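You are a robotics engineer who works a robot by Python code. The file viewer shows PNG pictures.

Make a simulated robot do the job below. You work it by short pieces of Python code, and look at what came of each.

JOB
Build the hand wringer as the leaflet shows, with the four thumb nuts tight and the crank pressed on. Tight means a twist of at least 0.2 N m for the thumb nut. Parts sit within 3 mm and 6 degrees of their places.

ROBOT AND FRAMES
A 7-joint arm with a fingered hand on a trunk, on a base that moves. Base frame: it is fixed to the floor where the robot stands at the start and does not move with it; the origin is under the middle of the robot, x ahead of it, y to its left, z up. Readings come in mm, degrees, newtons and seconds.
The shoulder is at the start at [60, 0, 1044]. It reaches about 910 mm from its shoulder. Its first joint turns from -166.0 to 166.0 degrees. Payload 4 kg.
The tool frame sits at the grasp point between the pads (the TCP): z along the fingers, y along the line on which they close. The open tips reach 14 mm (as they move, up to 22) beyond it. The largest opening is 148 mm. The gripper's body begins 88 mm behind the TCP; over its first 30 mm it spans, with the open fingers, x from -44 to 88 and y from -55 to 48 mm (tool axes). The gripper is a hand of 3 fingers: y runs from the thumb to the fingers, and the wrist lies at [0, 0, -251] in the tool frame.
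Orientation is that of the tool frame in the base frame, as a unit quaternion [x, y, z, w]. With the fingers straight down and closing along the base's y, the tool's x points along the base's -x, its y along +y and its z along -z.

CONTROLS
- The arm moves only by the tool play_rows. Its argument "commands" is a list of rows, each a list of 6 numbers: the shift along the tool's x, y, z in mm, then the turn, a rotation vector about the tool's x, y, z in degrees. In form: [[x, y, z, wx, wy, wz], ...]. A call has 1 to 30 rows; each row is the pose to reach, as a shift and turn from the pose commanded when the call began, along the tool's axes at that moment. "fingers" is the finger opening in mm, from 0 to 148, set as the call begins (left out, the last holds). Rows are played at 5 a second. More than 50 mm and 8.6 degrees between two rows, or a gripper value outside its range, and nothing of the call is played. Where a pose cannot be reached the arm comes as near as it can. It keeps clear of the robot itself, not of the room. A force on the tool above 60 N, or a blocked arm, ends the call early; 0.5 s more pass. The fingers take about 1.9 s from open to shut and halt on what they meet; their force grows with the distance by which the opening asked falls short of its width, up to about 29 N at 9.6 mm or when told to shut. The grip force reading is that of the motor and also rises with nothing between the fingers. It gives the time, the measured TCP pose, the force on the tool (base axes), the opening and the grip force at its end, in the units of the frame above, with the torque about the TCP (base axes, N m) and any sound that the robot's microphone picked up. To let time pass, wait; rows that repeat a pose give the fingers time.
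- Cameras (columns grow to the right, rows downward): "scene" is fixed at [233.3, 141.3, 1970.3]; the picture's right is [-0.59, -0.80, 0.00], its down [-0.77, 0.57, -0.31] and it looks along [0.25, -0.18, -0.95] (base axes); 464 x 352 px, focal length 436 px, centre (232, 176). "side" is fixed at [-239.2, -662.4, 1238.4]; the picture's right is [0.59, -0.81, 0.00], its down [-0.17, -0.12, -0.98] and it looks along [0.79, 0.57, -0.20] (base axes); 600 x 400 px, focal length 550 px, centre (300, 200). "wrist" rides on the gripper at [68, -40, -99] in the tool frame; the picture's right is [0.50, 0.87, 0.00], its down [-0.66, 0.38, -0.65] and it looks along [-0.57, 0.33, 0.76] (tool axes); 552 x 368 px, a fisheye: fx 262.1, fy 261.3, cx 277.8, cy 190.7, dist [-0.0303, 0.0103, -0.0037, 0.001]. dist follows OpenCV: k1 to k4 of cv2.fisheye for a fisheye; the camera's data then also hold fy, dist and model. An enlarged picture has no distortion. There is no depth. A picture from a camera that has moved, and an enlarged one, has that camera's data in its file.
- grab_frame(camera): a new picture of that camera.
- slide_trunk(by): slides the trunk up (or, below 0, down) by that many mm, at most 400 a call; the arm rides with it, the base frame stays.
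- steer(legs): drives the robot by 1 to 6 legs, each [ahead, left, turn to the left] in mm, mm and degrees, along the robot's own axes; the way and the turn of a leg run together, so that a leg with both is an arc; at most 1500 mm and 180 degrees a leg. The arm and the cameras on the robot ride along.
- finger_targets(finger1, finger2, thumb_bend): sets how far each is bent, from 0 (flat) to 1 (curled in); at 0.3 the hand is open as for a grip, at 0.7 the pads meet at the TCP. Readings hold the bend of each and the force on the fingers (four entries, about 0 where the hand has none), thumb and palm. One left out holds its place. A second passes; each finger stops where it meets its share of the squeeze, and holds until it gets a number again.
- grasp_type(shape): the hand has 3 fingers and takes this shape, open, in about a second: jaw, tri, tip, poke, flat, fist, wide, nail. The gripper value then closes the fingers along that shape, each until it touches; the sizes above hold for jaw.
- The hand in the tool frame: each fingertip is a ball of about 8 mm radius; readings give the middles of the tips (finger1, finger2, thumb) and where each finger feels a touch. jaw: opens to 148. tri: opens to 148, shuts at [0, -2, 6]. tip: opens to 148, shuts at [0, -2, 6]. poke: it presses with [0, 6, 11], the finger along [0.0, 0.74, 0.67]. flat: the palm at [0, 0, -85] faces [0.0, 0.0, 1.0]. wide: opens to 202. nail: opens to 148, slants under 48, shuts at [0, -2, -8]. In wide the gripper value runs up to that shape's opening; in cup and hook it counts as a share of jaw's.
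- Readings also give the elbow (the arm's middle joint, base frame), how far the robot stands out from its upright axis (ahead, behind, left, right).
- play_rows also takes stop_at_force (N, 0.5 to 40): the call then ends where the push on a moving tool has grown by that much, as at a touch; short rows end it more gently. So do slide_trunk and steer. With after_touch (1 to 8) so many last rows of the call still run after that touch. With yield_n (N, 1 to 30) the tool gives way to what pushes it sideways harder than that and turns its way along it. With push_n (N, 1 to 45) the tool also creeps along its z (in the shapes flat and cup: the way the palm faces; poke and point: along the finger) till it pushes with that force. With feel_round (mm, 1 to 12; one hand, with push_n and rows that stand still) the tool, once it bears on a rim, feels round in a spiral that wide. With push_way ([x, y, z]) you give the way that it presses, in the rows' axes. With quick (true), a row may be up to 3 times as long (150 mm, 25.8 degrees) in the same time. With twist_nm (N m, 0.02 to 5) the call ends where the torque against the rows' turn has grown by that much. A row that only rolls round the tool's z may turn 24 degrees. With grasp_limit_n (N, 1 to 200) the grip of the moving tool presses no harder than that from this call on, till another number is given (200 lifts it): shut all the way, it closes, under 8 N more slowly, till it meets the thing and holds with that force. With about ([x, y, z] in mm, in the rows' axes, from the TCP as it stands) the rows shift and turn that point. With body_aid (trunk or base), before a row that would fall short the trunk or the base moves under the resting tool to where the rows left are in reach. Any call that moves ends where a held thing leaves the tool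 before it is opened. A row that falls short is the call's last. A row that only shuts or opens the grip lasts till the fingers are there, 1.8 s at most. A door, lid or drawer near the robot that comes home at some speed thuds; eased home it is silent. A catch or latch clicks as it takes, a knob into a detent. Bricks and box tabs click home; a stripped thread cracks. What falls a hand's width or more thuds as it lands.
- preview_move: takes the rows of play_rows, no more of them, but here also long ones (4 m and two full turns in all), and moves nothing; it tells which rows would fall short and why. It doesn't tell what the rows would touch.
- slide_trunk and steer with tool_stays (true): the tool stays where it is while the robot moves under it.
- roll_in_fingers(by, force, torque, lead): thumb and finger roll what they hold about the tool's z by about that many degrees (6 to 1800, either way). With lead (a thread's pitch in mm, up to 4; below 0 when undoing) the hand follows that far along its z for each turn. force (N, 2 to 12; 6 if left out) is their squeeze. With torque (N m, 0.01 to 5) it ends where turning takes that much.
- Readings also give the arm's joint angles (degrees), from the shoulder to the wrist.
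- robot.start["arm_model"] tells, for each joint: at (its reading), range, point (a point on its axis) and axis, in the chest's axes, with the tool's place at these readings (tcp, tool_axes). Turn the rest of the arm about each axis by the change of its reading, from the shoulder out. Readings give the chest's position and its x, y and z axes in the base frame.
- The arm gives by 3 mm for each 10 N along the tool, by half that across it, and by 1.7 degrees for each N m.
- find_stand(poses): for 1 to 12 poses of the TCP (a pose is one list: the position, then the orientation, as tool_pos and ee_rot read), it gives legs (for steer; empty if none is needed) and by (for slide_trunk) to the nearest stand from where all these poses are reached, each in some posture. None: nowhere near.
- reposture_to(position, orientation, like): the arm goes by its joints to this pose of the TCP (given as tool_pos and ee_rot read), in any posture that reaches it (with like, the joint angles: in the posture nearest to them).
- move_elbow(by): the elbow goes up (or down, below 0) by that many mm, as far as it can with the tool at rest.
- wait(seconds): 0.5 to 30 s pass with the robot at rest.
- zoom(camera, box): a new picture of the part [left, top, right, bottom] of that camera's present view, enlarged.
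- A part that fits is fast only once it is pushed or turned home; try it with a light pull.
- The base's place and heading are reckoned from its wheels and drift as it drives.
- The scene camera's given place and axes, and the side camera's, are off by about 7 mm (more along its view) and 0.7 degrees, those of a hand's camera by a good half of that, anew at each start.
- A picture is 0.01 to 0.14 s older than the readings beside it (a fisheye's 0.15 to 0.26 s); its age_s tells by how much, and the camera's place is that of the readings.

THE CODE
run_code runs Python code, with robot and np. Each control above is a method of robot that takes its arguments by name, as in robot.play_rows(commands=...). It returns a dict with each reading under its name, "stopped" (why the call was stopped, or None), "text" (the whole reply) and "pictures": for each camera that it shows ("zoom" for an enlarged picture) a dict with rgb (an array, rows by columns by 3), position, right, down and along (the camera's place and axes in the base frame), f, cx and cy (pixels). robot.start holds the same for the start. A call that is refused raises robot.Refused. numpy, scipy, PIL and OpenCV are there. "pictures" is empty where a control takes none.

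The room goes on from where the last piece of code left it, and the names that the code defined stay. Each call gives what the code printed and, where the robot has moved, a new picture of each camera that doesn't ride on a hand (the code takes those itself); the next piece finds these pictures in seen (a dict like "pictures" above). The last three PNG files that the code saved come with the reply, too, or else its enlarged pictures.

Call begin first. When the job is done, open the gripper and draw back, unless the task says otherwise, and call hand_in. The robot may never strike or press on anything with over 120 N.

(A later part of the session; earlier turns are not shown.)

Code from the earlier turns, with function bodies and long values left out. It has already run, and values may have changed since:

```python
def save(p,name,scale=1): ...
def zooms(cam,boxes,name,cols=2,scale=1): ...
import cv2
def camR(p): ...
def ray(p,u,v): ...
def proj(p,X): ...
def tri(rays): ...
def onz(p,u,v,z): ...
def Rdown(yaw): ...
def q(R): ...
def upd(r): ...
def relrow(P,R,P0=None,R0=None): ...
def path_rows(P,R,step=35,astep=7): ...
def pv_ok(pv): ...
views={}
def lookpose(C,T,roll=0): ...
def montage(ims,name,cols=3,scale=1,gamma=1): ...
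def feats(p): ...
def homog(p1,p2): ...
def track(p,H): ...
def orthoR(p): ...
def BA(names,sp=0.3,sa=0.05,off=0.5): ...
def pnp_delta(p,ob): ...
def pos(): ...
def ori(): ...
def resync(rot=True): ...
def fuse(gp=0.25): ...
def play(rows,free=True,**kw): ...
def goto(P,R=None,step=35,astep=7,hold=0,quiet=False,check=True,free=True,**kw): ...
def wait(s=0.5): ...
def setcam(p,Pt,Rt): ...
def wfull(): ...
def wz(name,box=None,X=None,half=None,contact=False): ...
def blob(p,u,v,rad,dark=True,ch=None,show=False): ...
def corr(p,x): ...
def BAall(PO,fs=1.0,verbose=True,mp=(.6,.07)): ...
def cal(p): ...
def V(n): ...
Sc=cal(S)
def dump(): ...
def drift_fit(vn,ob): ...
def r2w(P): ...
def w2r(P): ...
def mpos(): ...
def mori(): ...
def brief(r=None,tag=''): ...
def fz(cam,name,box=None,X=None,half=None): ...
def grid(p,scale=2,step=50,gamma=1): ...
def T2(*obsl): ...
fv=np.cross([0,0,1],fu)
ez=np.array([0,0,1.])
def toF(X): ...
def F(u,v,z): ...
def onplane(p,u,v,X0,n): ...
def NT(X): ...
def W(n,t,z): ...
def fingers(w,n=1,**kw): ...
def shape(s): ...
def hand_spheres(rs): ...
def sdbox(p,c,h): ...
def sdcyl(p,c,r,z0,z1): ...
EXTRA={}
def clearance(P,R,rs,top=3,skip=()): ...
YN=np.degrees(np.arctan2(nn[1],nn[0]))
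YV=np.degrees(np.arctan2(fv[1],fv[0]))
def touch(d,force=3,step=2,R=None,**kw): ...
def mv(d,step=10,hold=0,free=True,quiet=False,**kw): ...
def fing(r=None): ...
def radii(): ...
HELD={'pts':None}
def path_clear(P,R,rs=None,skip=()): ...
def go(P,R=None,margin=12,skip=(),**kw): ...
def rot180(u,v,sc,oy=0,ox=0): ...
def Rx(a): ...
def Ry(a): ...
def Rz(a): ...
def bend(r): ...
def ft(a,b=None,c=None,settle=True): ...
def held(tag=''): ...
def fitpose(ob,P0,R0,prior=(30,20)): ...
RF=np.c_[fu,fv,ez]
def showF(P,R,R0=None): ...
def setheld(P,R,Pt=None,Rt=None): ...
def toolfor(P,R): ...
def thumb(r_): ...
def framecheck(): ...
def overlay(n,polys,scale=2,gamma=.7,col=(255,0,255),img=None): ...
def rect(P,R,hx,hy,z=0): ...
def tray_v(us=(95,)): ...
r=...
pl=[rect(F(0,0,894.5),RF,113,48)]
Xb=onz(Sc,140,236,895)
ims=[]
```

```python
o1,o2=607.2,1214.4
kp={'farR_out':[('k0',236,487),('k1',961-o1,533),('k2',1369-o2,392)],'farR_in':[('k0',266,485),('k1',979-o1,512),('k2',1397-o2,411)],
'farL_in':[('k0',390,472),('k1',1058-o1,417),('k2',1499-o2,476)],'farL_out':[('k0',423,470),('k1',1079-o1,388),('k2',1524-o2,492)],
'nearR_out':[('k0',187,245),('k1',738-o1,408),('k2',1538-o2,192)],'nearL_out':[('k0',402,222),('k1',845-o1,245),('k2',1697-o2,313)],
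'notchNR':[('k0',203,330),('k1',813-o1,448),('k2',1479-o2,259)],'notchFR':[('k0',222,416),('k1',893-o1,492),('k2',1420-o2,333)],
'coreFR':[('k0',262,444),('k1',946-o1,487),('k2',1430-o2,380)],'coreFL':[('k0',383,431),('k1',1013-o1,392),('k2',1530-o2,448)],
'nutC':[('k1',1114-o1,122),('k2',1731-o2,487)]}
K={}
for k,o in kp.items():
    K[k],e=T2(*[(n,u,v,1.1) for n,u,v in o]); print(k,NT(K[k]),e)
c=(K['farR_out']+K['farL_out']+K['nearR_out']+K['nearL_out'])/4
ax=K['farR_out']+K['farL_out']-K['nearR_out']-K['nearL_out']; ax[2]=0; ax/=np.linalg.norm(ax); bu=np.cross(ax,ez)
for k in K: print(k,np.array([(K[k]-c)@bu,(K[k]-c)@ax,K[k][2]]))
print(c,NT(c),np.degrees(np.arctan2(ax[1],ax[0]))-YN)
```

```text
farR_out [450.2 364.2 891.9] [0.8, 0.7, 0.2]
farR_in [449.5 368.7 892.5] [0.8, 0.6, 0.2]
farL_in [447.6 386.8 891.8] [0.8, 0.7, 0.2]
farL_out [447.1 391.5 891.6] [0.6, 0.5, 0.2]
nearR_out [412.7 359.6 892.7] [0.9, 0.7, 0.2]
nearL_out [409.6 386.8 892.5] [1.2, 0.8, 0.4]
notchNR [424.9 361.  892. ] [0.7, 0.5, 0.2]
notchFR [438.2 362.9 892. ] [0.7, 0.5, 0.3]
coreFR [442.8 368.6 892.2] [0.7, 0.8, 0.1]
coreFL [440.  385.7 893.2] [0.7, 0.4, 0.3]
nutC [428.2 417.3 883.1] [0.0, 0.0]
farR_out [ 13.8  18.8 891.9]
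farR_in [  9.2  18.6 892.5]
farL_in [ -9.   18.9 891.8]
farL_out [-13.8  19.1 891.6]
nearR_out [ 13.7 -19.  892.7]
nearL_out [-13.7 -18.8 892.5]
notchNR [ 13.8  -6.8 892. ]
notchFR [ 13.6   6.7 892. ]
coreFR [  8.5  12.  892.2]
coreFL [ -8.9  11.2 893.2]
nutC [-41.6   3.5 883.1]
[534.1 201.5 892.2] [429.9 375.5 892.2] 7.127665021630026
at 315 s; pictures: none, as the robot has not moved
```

```python
nutB=NT(onz(V('sB1'),430/2,600/2,883.3)); nutC=NT(K['nutC']); print(nutB)
EXTRA['nutB']=lambda f,g: sdcyl(g,nutB,13,869,883.5); EXTRA['nutC']=lambda f,g: sdcyl(g,nutC,13,869,883.5)
yel2=NT(onz(Sc,169,232.5,890)); print(yel2); EXTRA['yel2']=lambda f,g: sdcyl(g,yel2,24,869,890)
EXTRA['tray']=lambda f,g: sdbox(f,[0,0,885],[113,48,10])
def blockgrasp(c,yaw,zball,face=0.7):
    R=Rdown(yaw); return np.r_[(np.array(c)+R[:,1]*(14-face))[:2],zball+6],R
yawb=np.degrees(np.arctan2(ax[1],ax[0]))+90; cb=c.copy()
Pg,Rg=blockgrasp(cb,yawb,885.5); print(clearance(Pg,Rg,[25,25,40],5),clearance(Pg,Rg,[17,17,35],5))
play([[0]*6],grasp_limit_n=10)
r=ft(bend(25),bend(25),bend(40)); fing(r)
go(Pg+[0,0,25],Rg,step=15); wait()
p=wz('t1',box=[178,70,378,270]); 
def boxlines(P,R,h):
    L=[rect(P,R,h[0],h[1],z) for z in(-h[2],h[2])]; return L+[[L[0][i],L[1][i]] for i in range(4)]
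Rb=np.c_[Rg[:,1],np.cross(ez,Rg[:,1]),ez]
montage([overlay('t1',boxlines(np.r_[cb[:2],880.8],Rb,[13.8,20,11.3]),gamma=.5,scale=1.5)],'a.png',cols=1)
```

```text
[480.7 393.8 883.3]
[420.7 308.2 890. ]
[(3.3, 'nutC', 12), (4.8, 'yel2', 22), (8.0, 'mat', 2), (11.5, 'nutB', 12), (45.6, 'bar', 11)] [(2.0, 'nutC', 12), (7.7, 'yel2', 22), (8.0, 'mat', 2), (14.6, 'nutB', 12), (50.3, 'bar', 11)]
   w 43.2 gf 0.1 ff [0.1, 0.1, 0.0, 0.0, 0.0, 0.0] tips [[22.2, 13.4, 5.7], [-20.9, 13.1, 6.0], [0.0, -40.1, 6.2]] touch None F [-0.22, 0.11, 0.14]
 t 318.9 pos [534.6 214.4 915.7] F [ 0.1 -0.3  0.2] T [0.02, 0.03, 0.0] w 42.8 gf 0.1 elb_nt 243 302 stop None
at 319 s; pictures: scene, side, a.png
```

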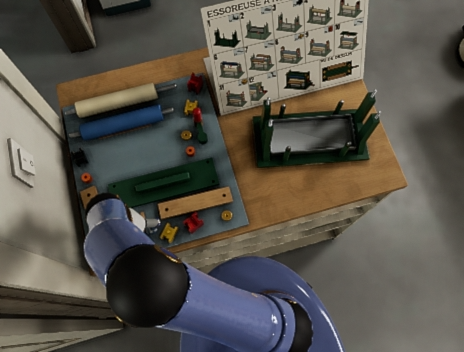

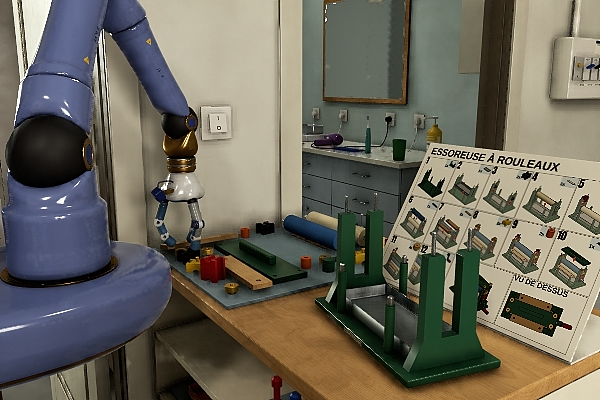

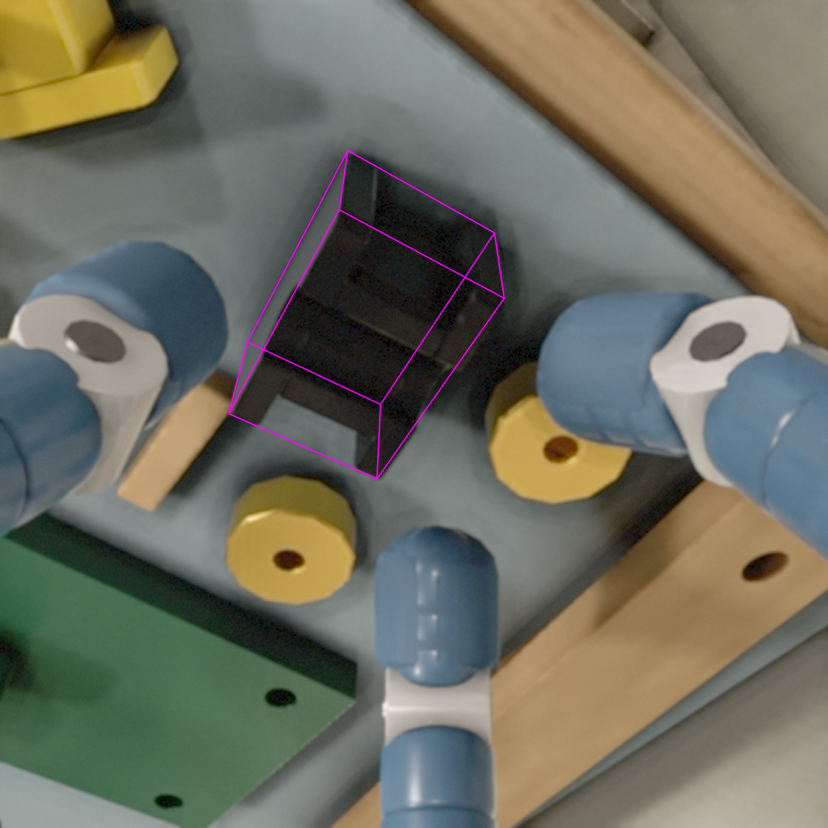

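```python
r=go(Pg,Rg,step=3,margin=1,stop_at_force=2.5); fing(r)
if not r['stopped']:
    r=ft(bend(11),bend(11),bend(27)); fing(r)
p=wz('t1',box=[203,110,353,260]); 
montage([overlay('t1',boxlines(np.r_[cb[:2],880.8],Rb,[13.8,20,11.3]),gamma=.5,scale=1.5)],'a.png',cols=1)
```

```text
t 321.5 pos [537.9 214.4 890.4] F [-0.2  0.5 -0.9] T [-0.01, 0.02, 0.03] w 42.8 gf 0.1 elb_nt 258 314 stop None 
   w 42.8 gf 0.1 ff [0.1, 0.0, 0.1, 0.0, 0.1, 0.0] tips [[22.2, 13.4, 5.7], [-20.9, 13.1, 6.0], [0.0, -40.1, 6.2]] touch None F [-0.2, 0.5, -0.9]
   w 28.3 gf 8.4 ff [3.8, 4.2, 0.0, 0.1, 8.4, 0.0] tips [[17.2, 12.3, 9.0], [-17.5, 11.4, 9.3], [0.5, -27.9, 5.9]] touch [[16.3, 5.9, 7.5], [-16.9, 5.5, 7.4], [-0.3, -22.3, 6.7]] F [0.23, -0.25, 1.86]
at 323 s; pictures: scene, side, a.png
```

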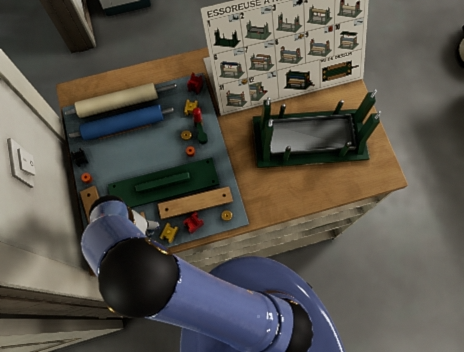

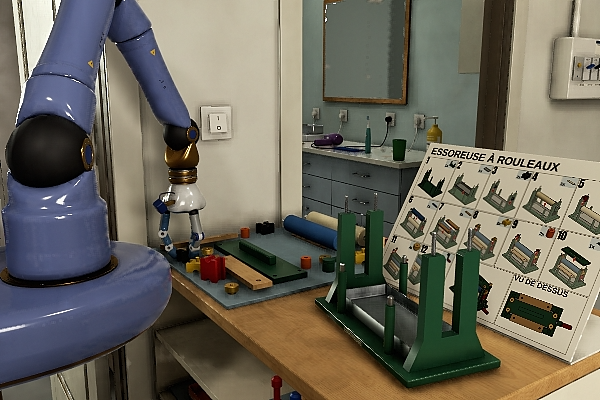

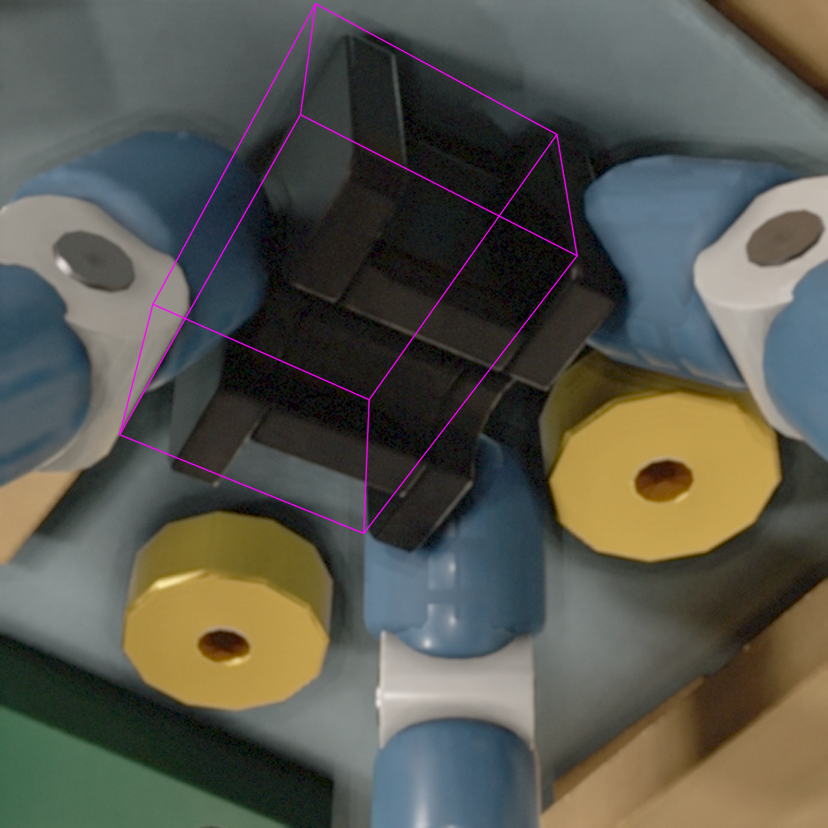

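```python
r=mv([0,0,12],step=3,hold=2,free=False); fing(r); held()
r=go(pos()+[0,0,60],step=12,margin=2); held()
go(W(470,200,1100),step=25); held()
Rins=Rdown(YV+90)
go(F(-125,0,1095)+Rins[:,1]*8,Rins,step=20); held(); r=wait(); fing(r)
p=wz('t1',box=[213,120,343,250]); fz('side','t2',X=pos()-[0,0,10],half=33)
montage([views['t1'],views['t2']],'a.png',cols=2,gamma=.45,scale=1.5)
```

```text
t 324.5 pos [536.  213.9 903.2] F [-0.1  0.2  1.1] T [0.02, -0.02, -0.01] w 28.1 gf 8.3 elb_nt 252 310 stop None 
   w 28.1 gf 8.3 ff [3.9, 4.2, 0.0, 0.0, 8.2, 0.1] tips [[17.2, 12.3, 9.0], [-17.5, 11.4, 9.3], [0.5, -27.9, 5.9]] touch [[17.2, 6.1, 8.5], [-17.3, 7.5, 8.2], [-0.4, -22.1, 6.4]] F [-0.19, 0.2, -0.04]
 t 325.9 pos [537.6 215.1 964.8] F [-0.3  0.  -0.4] T [-0.01, 0.02, -0.01] w 28.1 gf 8.0 elb_nt 224 278 stop None 
 t 328.4 pos [ 509.2   22.3 1100.5] F [ 0.  -0.4 -0.4] T [-0.04, 0.0, 0.0] w 28.1 gf 8.4 elb_nt 176 148 stop None 
 t 331.2 pos [ 567.1 -196.4 1094.9] F [ 0.2  0.5 -0.9] T [0.01, -0.02, 0.03] w 28.0 gf 8.2 elb_nt 332 177 stop None 
   w 28.0 gf 8.1 ff [4.1, 4.1, 0.1, 0.1, 8.3, 0.0] tips [[17.2, 12.3, 9.0], [-17.5, 11.4, 9.3], [0.5, -27.9, 5.9]] touch [[17.1, 6.1, 7.9], [-16.6, 5.7, 8.9], [-0.4, -21.6, 5.9]] F [0.02, 0.24, -0.42]
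at 332 s; pictures: scene, side, a.png
```

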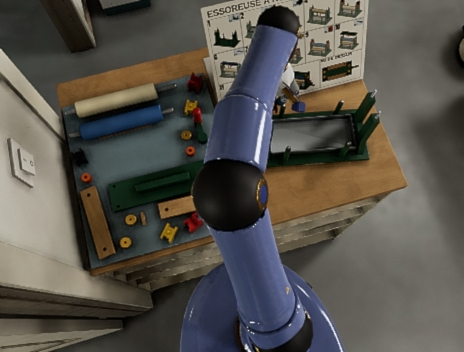

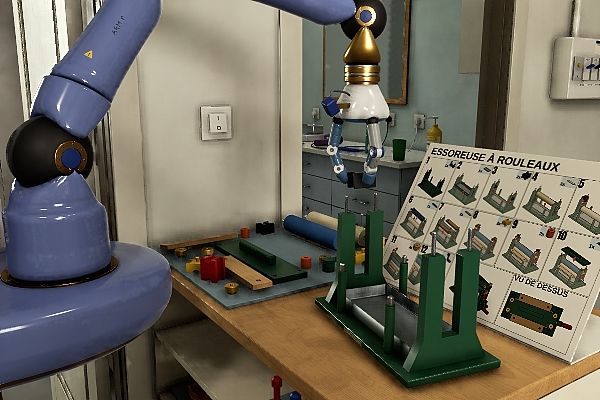

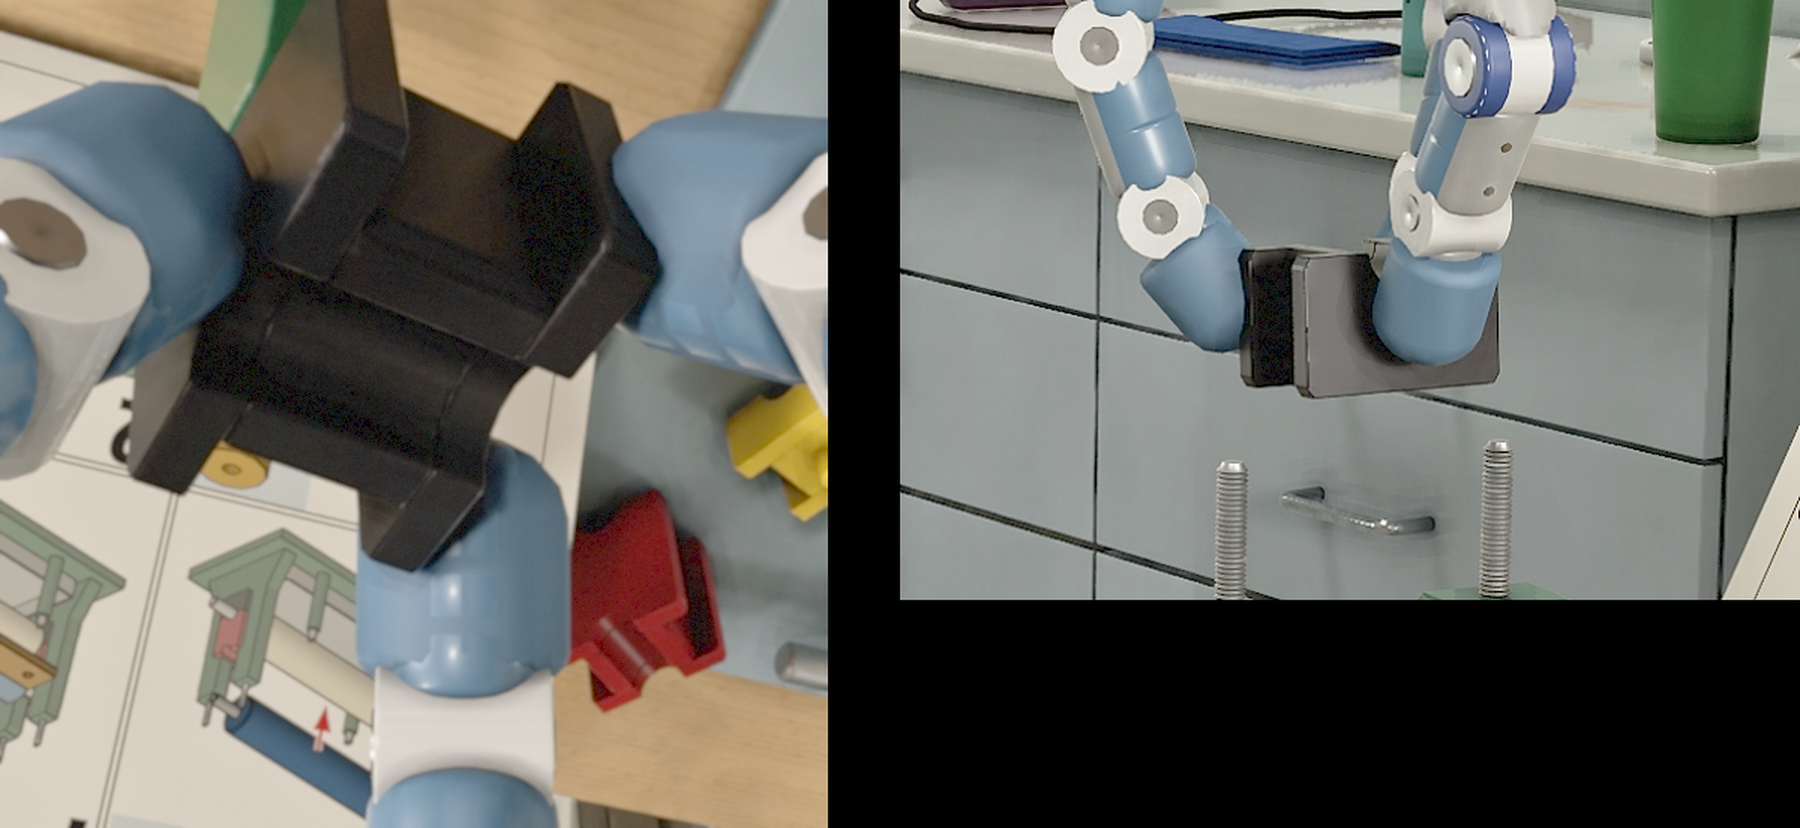

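```python
def blocklines(P,R,h,peg=False):
    L=[]
    for s_ in(-1,1): L+=boxlines(P+R@np.array([s_*11.4,0,-h/2]),R,[2.4,20,h/2])
    return L
Pb,Rb=fitpose([((13.8,18.9,0),'t1',136,478,1.5),((9,18.9,0),'t1',180,493,1.5),((-9,18.9,0),'t1',372,557,1.5),((-13.8,18.9,0),'t1',416,570,1.5),((13.8,-6.8,0),'t1',273,257,1.5),((-13.8,-6.8,0),'t1',572,376,1.5),((9,-6.8,0),'t1',330,281,1.5),((-13.8,6.8,0),'t1',483,487,1.5),((13.8,6.8,0),'t1',191,384,1.5),((9,-18.9,0),'t1',397,165,1.5),
((13.8,-18.9,0),'t2',410,257,1.5),((13.8,-18.9,-22.5),'t2',412,397,1.5),((13.8,18.9,-22.5),'t2',596,381,1.5),((-9,-18.9,0),'t2',353,250,1.5),((-9,-18.9,-22.5),'t2',355,387,1.5)],F(-125,0,1097),RF)
showF(Pb,Rb); setheld(Pb,Rb); print(HELD['p'])
montage([overlay(n,blocklines(Pb,Rb,22.5),scale=1.5,gamma=.45) for n in('t1','t2')],'a.png',cols=2)
```

```text
fit residuals [0.3 0.7 0.5 0.2 0.3 0.5 0.4 0.2 0.5 0.4 1.6 1.5 0.8 1.5 1.7]
  in frame [-127.2    0.8 1094.9] turn about u,v,z [-0.6, -4.91, 0.1]
[-0.7 -6.1  0.1]
at 332 s; pictures: a.png
```

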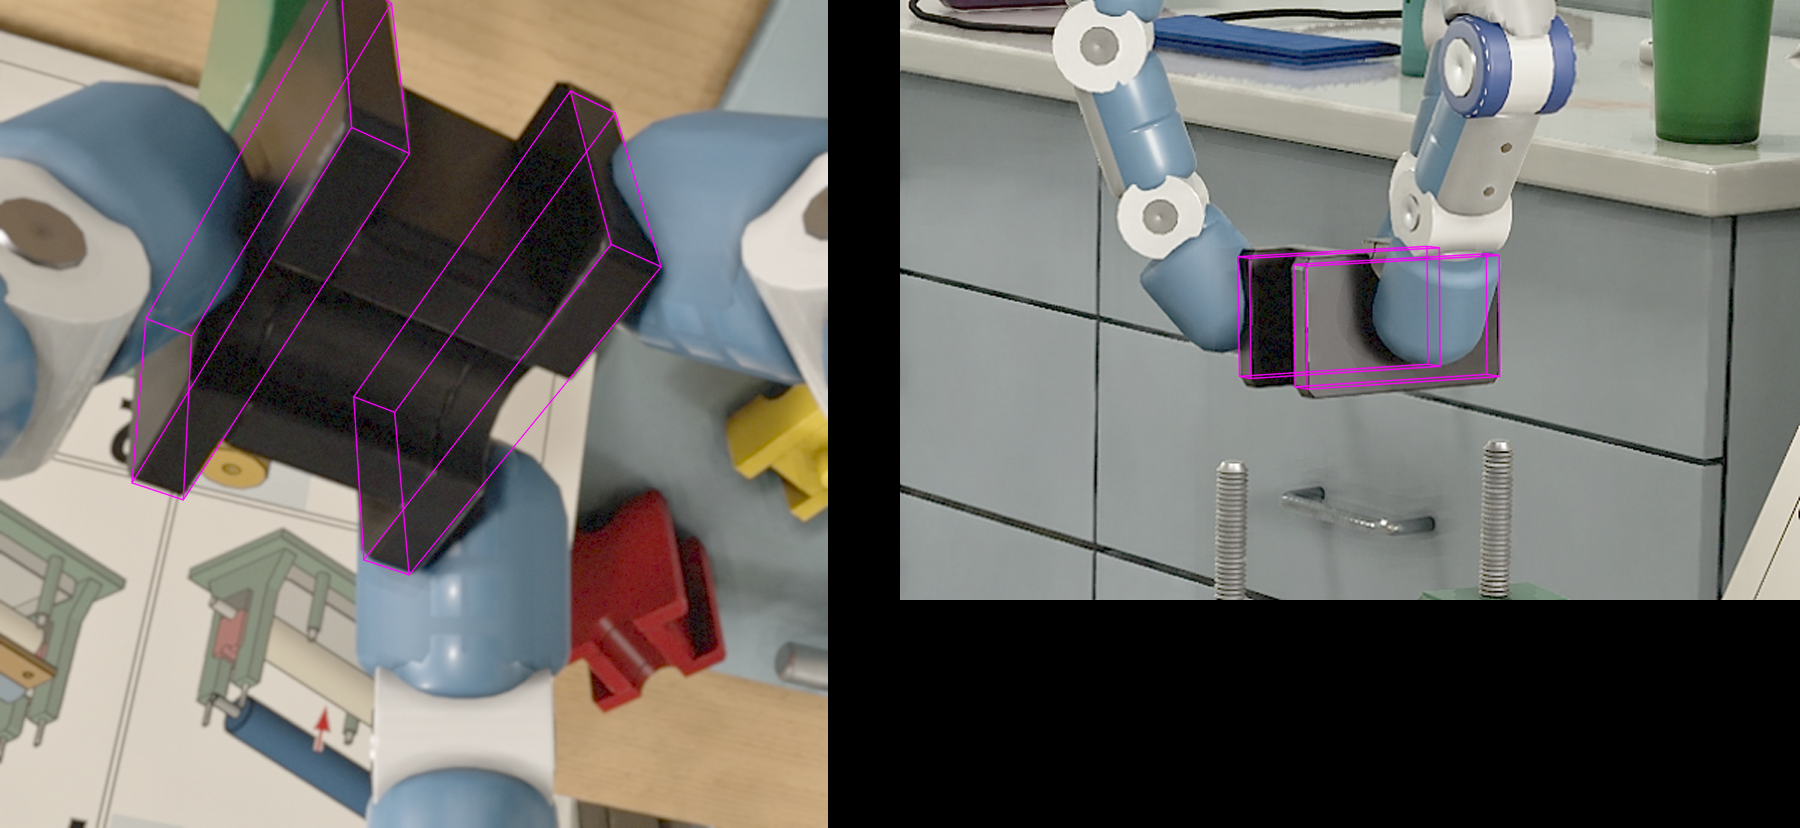

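```python
hb=25
Pb,Rb=fitpose([((13.8,18.6,0),'t1',136,478,1.5),((9,18.6,0),'t1',180,493,1.5),((-9,18.6,0),'t1',372,557,1.5),((-13.8,18.6,0),'t1',416,570,1.5),((13.8,-6.8,0),'t1',273,257,1.5),((-13.8,-6.8,0),'t1',572,376,1.5),((9,-6.8,0),'t1',330,281,1.5),((-13.8,6.8,0),'t1',483,487,1.5),((13.8,6.8,0),'t1',191,384,1.5),((9,-18.6,0),'t1',397,165,1.5),
((13.8,-18.6,0),'t2',410,257,1.5),((13.8,-18.6,-hb),'t2',412,397,1.5),((13.8,18.6,-hb),'t2',596,381,1.5),((-9,-18.6,0),'t2',353,250,1.5),((-9,-18.6,-hb),'t2',355,387,1.5)],F(-125,0,1097),RF)
showF(Pb,Rb); setheld(Pb,Rb); print(HELD['p'])
def heldpose(P=None,R=None):
    P=pos() if P is None else P; R=ori() if R is None else R
    return P+R@HELD['p'],R@HELD['R']
def leglines(su):
    L=[]
    for sv in(-1,1):
        L+=[[F(125*su+du,sv*v,z) for v,z in((14,915),(14,1023.2),(17.2,1028.2),(39.7,1028.2),(39.7,915))] for du in(-7.9,7.9)]
        L+=[[F(125*su-7.9,sv*v,1028.2),F(125*su+7.9,sv*v,1028.2)] for v in(17.2,39.7)]
    return L
P,R=toolfor(F(-125,0,1090),RF); go(P,R,margin=3,step=5,astep=2)
P,R=toolfor(F(-125,0,1028.2+hb+3),RF); r=go(P,R,margin=1,step=4,stop_at_force=2.5); held(); wait()
p=wz('t1',box=[203,90,353,240]); fz('side','t2',X=pos()-[0,0,15],half=33)
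montage([overlay(n,blocklines(*heldpose(),hb),scale=1.5,img=overlay(n,leglines(-1),scale=1.5,gamma=.45,col=(255,255,0))) for n in('t1','t2')],'a.png',cols=2)
```

```text
fit residuals [0.2 0.5 0.3 0.  0.4 0.3 0.4 0.1 0.2 0.3 0.3 0.4 0.6 0.4 0.4]
  in frame [-126.6   -0.3 1096.5] turn about u,v,z [0.24, -5.57, -0.06]
[ 0.3 -6.6 -1.5]
 t 332.7 pos [ 567.3 -198.4 1088.6] F [ 0.  -0.9  0.3] T [0.04, 0.01, -0.04] w 28.0 gf 8.1 elb_nt 329 162 stop None 
 t 335.0 pos [ 567.5 -196.6 1054.5] F [ 0.5 -0.4 -1. ] T [0.0, -0.03, 0.01] w 28.0 gf 8.8 elb_nt 341 164 stop None
at 335 s; pictures: scene, side, a.png
```

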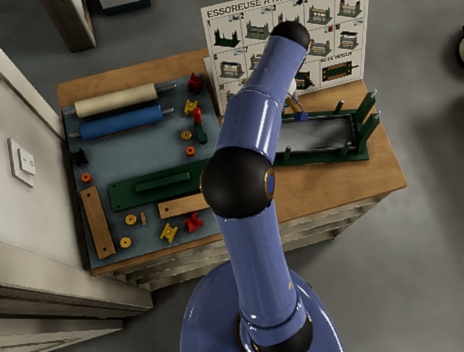

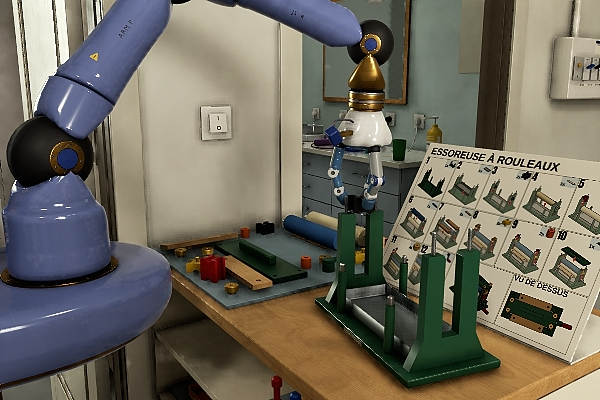

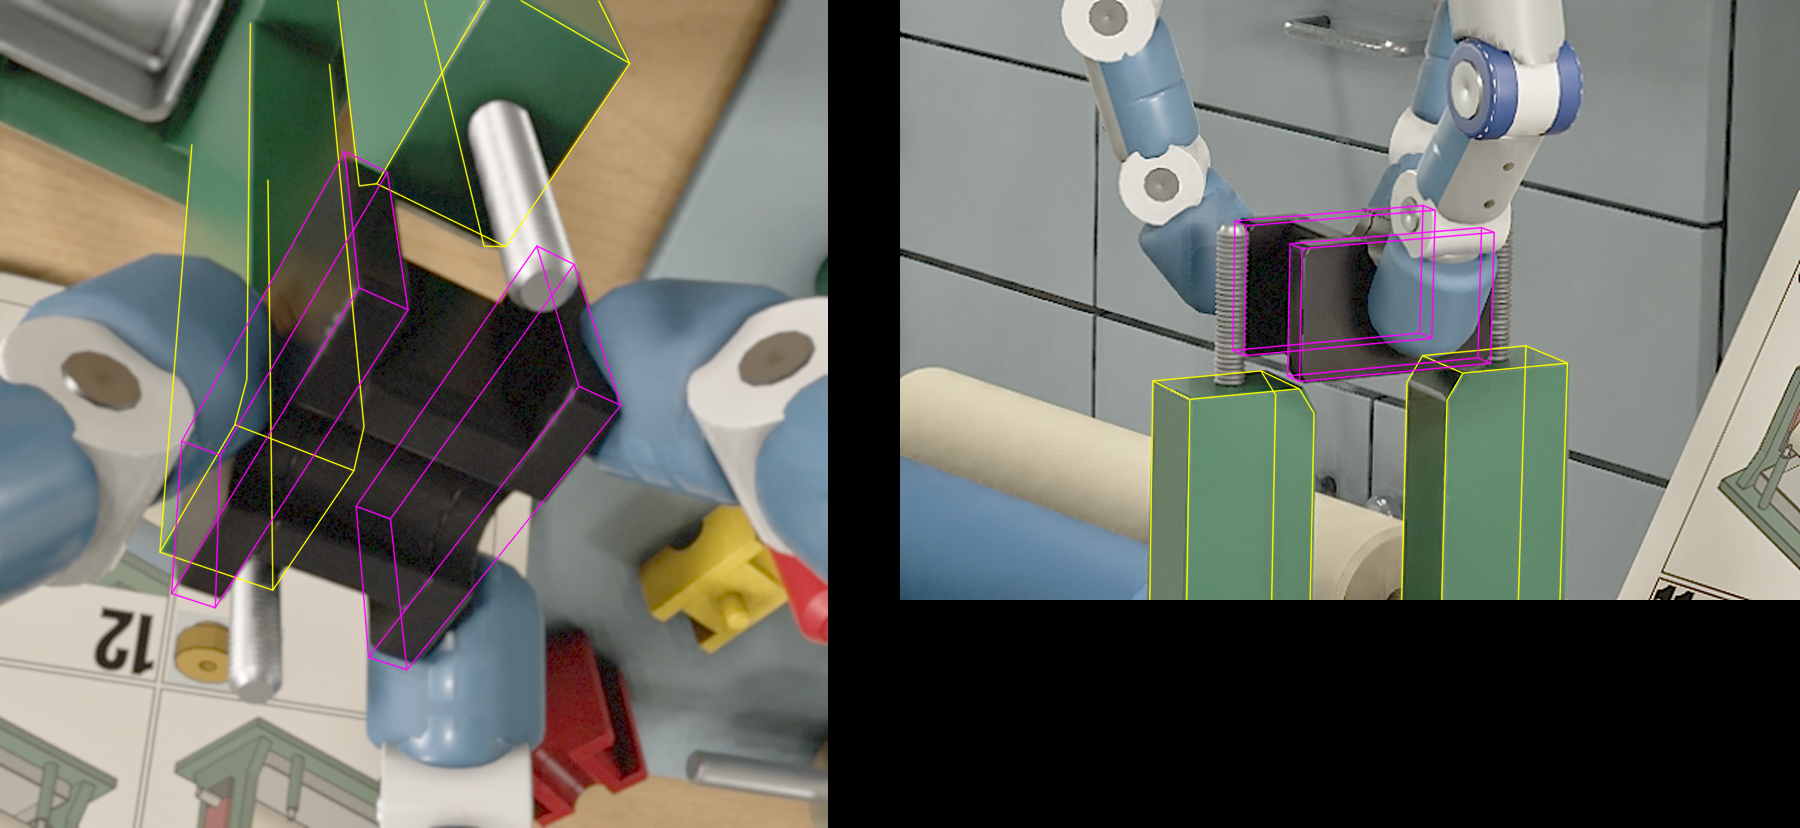

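```python
P,R=toolfor(F(-125,0,1028.2+hb-12),RF); r=go(P,R,margin=0,step=1.5,stop_at_force=2.5,free=False); fing(r)
for zt in (990,985,980,976):
    P,R=toolfor(F(-125,0,zt),RF); print(zt,toF(P),clearance(P,R,radii(),4))
if not r['stopped']:
    P,R=toolfor(F(-125,0,988),RF); r=go(P,R,margin=0,step=3,stop_at_force=3,free=False); fing(r)
wait(); p=wz('t1',box=[178,70,378,270]); fz('side','t2',X=pos()+[0,0,30],half=50)
montage([views['t1'],views['t2']],'a.png',cols=2,gamma=.5,scale=1.5)
```

```text
t 337.7 pos [ 565.9 -199.3 1039.9] F [-0.2 -0.2  0.1] T [0.03, 0.01, 0.01] w 28.0 gf 8.3 elb_nt 347 164 stop None 
   w 28.0 gf 8.3 ff [4.0, 4.2, 0.0, 0.0, 8.3, 0.0] tips [[17.2, 12.3, 9.0], [-17.5, 11.4, 9.3], [0.5, -27.9, 5.9]] touch [[17.5, 5.1, 7.9], [-17.4, 5.3, 8.2], [0.1, -21.5, 6.1]] F [-0.2, -0.2, 0.1]
990 [-131.8    0.3  989.1] [(1.8, 'leg-1+1', 12), (1.8, 'leg-1-1', 2), (10.1, 'stud-1-1', 0), (10.6, 'stud-1+1', 10)]
985 [-131.8    0.3  984.1] [(1.8, 'leg-1+1', 12), (1.8, 'leg-1-1', 2), (8.9, 'stud-1-1', 0), (9.3, 'stud-1+1', 10)]
980 [-131.8    0.3  979.1] [(1.8, 'leg-1+1', 12), (1.8, 'leg-1-1', 2), (5.1, 'stud-1+1', 40), (5.3, 'stud-1-1', 40)]
976 [-131.8    0.3  975.1] [(1.1, 'stud-1+1', 40), (1.3, 'stud-1-1', 40), (1.8, 'leg-1+1', 12), (1.8, 'leg-1-1', 2)]
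 t 341.6 pos [ 567.1 -199.   987.9] F [-0.3  0.3 -0.6] T [0.02, -0.03, 0.02] w 28.0 gf 8.4 elb_nt 366 164 stop None 
   w 28.0 gf 8.4 ff [4.1, 4.4, 0.1, 0.0, 8.3, 0.0] tips [[17.2, 12.3, 9.0], [-17.5, 11.4, 9.3], [-0.2, -27.2, 5.9]] touch [[16.9, 6.0, 8.3], [-17.2, 6.2, 8.6], [-0.2, -22.3, 5.6]] F [-0.3, 0.3, -0.6]
at 342 s; pictures: scene, side, a.png
```

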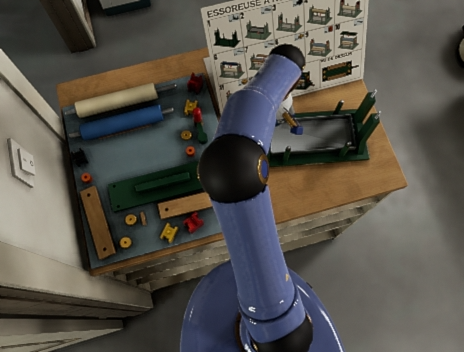

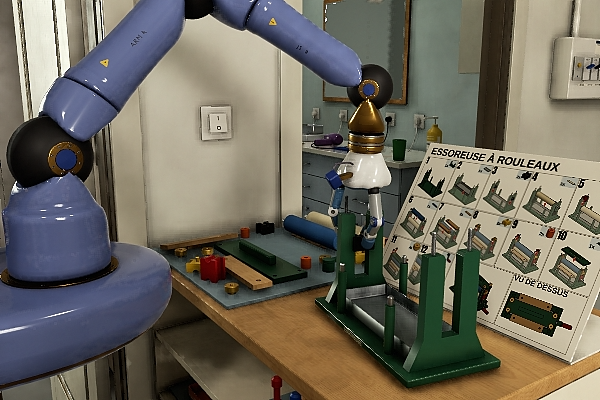

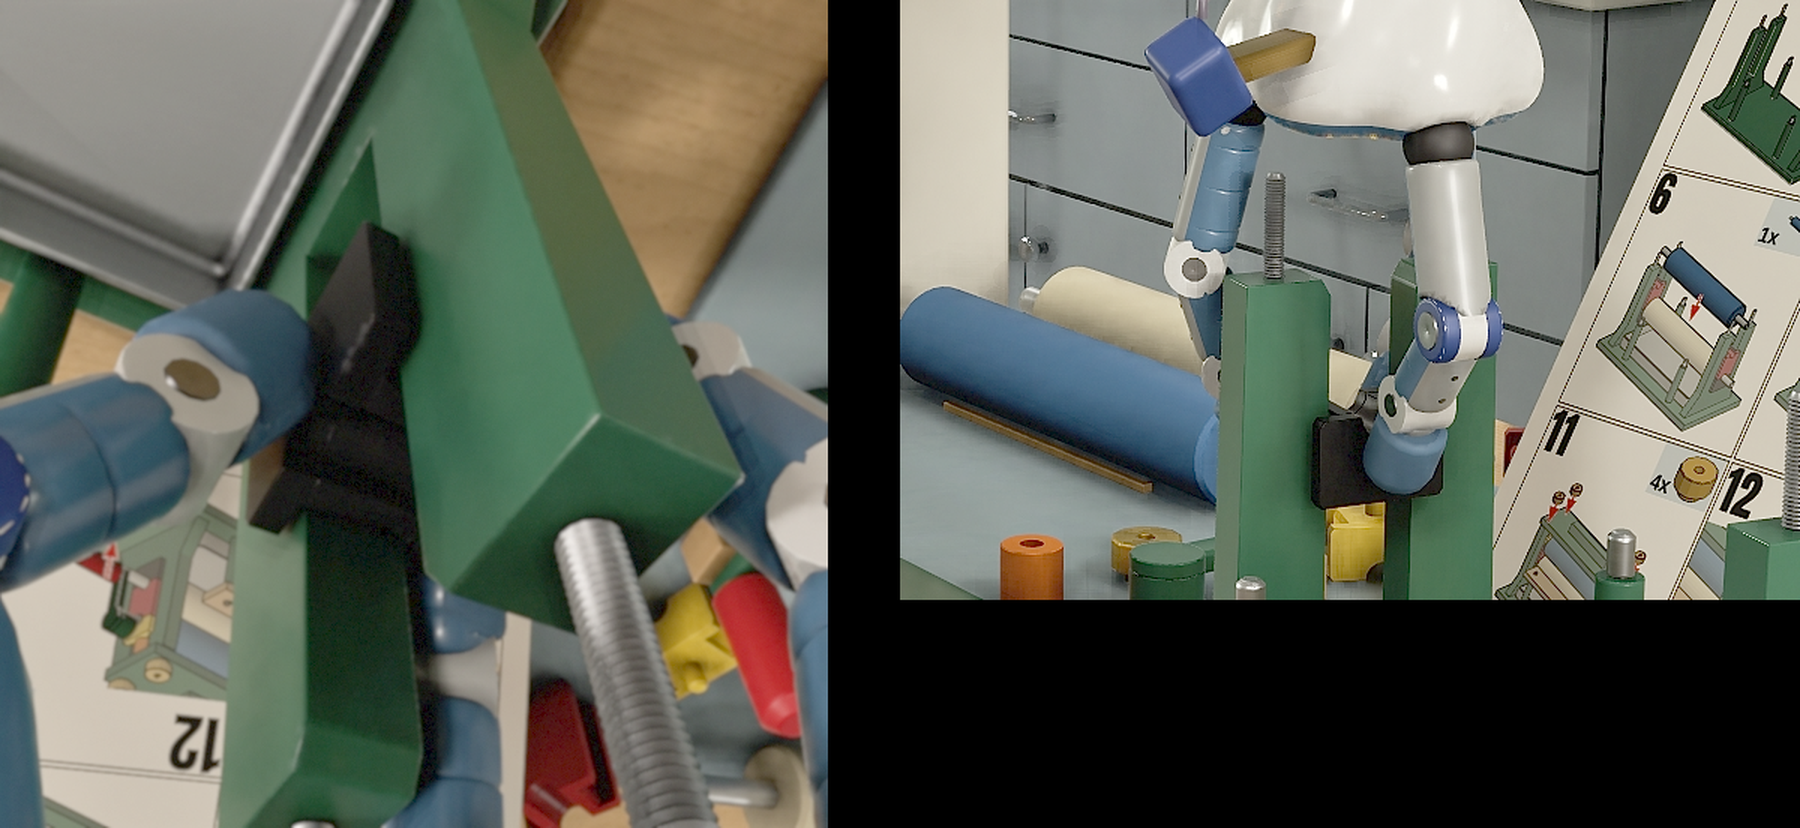

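```python
P,R=toolfor(F(-125,0,978),RF); r=go(P,R,margin=0,step=1.5,stop_at_force=3,free=False); fing(r)
r=upd(robot.finger_targets(finger1=bend(30),finger2=bend(30),thumb_bend=bend(42))); brief(r); r=wait(.7); brief(r); fing(r)
fz('side','t2',X=F(-125,0,945),half=33); p=wz('t1',box=[178,70,378,270])
montage([views['t1'],overlay('t2',blocklines(F(-125,0,914.7+hb),RF,hb),scale=1,gamma=1)],'a.png',cols=2,gamma=.5,scale=1.5)
```

```text
t 344.0 pos [ 565.8 -199.3  977.3] F [1.9 1.1 0.3] T [0.03, 0.0, 0.01] w 27.8 gf 8.7 elb_nt 370 165 stop None 
   w 27.8 gf 8.7 ff [4.5, 4.7, 0.0, 0.0, 7.9, 0.1] tips [[17.2, 12.3, 9.0], [-17.5, 11.4, 9.3], [-0.2, -27.2, 5.9]] touch [[17.0, 5.7, 7.6], [-16.6, 6.2, 9.1], [0.7, -21.6, 5.9]] F [1.9, 1.1, 0.3]
 t 345.3 pos [ 566.  -199.3  977.1] F [-0.5  1.1 -0.9] T [-0.02, -0.01, 0.01] w 49.1 gf 0.1 elb_nt 370 165 stop None 
 t 346.0 pos [ 566.  -199.3  977.1] F [-0.1  0.5 -0.2] T [0.0, 0.0, 0.0] w 48.7 gf 0.0 elb_nt 370 165 stop None 
   w 48.7 gf 0.0 ff [0.0, 0.0, 0.1, 0.1, 0.0, 0.1] tips [[25.5, 14.8, 6.4], [-25.8, 15.3, 6.9], [0.4, -43.2, 5.9]] touch None F [-0.13, 0.01, -0.33]
at 346 s; pictures: scene, side, a.png
```

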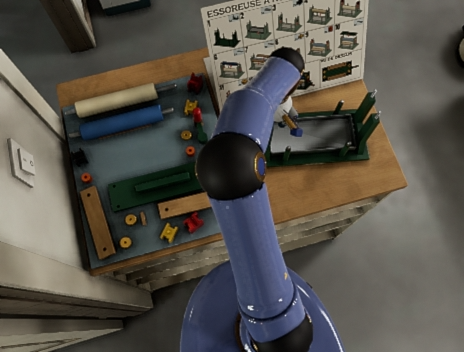

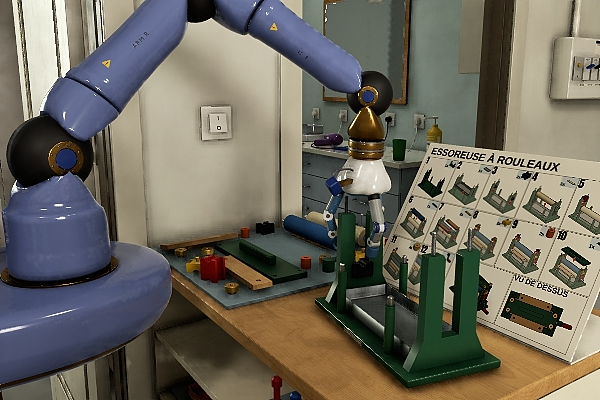

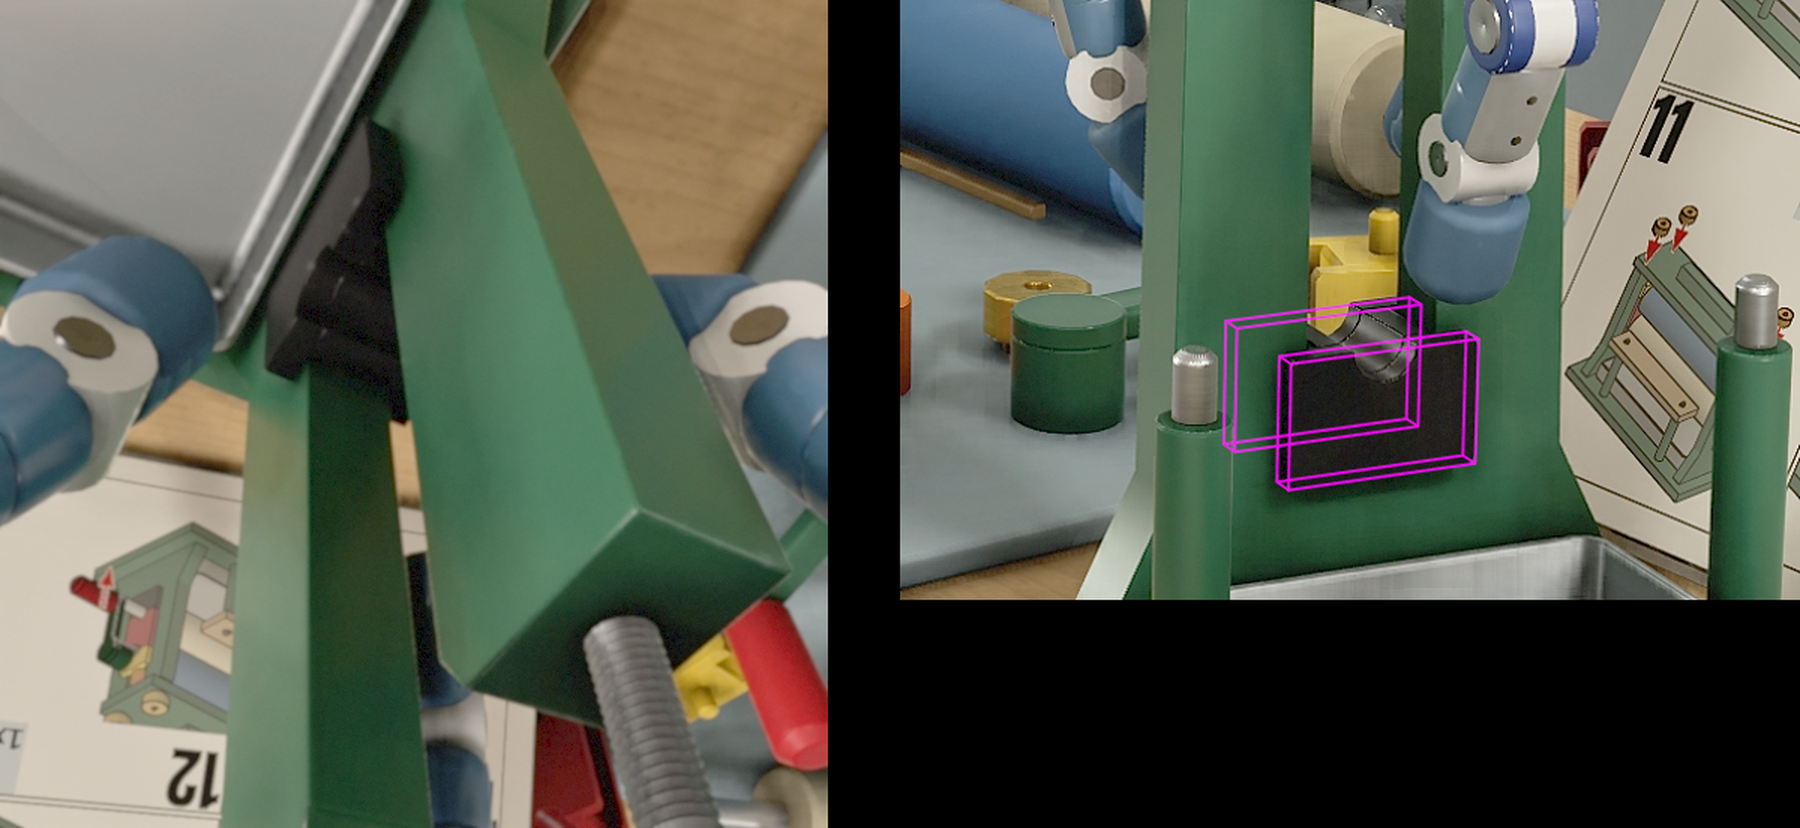

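```python
r=go(pos()+[0,0,115],step=6,margin=0,stop_at_force=4); fing(r)
fingers(120)
go(W(560,330,1080),Rdown(YN+120),margin=8); wait()
p1=wz('w1',box=[150,30,410,290])
go(W(620,350,980),Rdown(YN+150),margin=8) if False else None
fz('scene','w2',box=[0,100,150,290]); fz('side','w3',box=[130,80,330,270])
montage([np.rot90(p1['rgb'],2),views['w2'],views['w3']],'a.png',cols=2,scale=1.5,gamma=.7)
```

```text
t 351.0 pos [ 564.8 -197.2 1091.4] F [-0.6 -0.7  0.9] T [0.01, 0.02, 0.0] w 49.0 gf 0.0 elb_nt 331 165 stop None 
   w 49.0 gf 0.0 ff [0.0, 0.0, 0.0, 0.0, 0.0, 0.0] tips [[25.5, 14.8, 6.4], [-25.8, 15.3, 6.9], [0.4, -43.2, 5.9]] touch None F [-0.6, -0.7, 0.9]
 t 354.8 pos [ 641.6  111.5 1080.7] F [ 1.   0.6 -0.1] T [0.01, -0.01, 0.0] w 117.9 gf 0.0 elb_nt 261 257 stop None
at 355 s; pictures: scene, side, a.png
```

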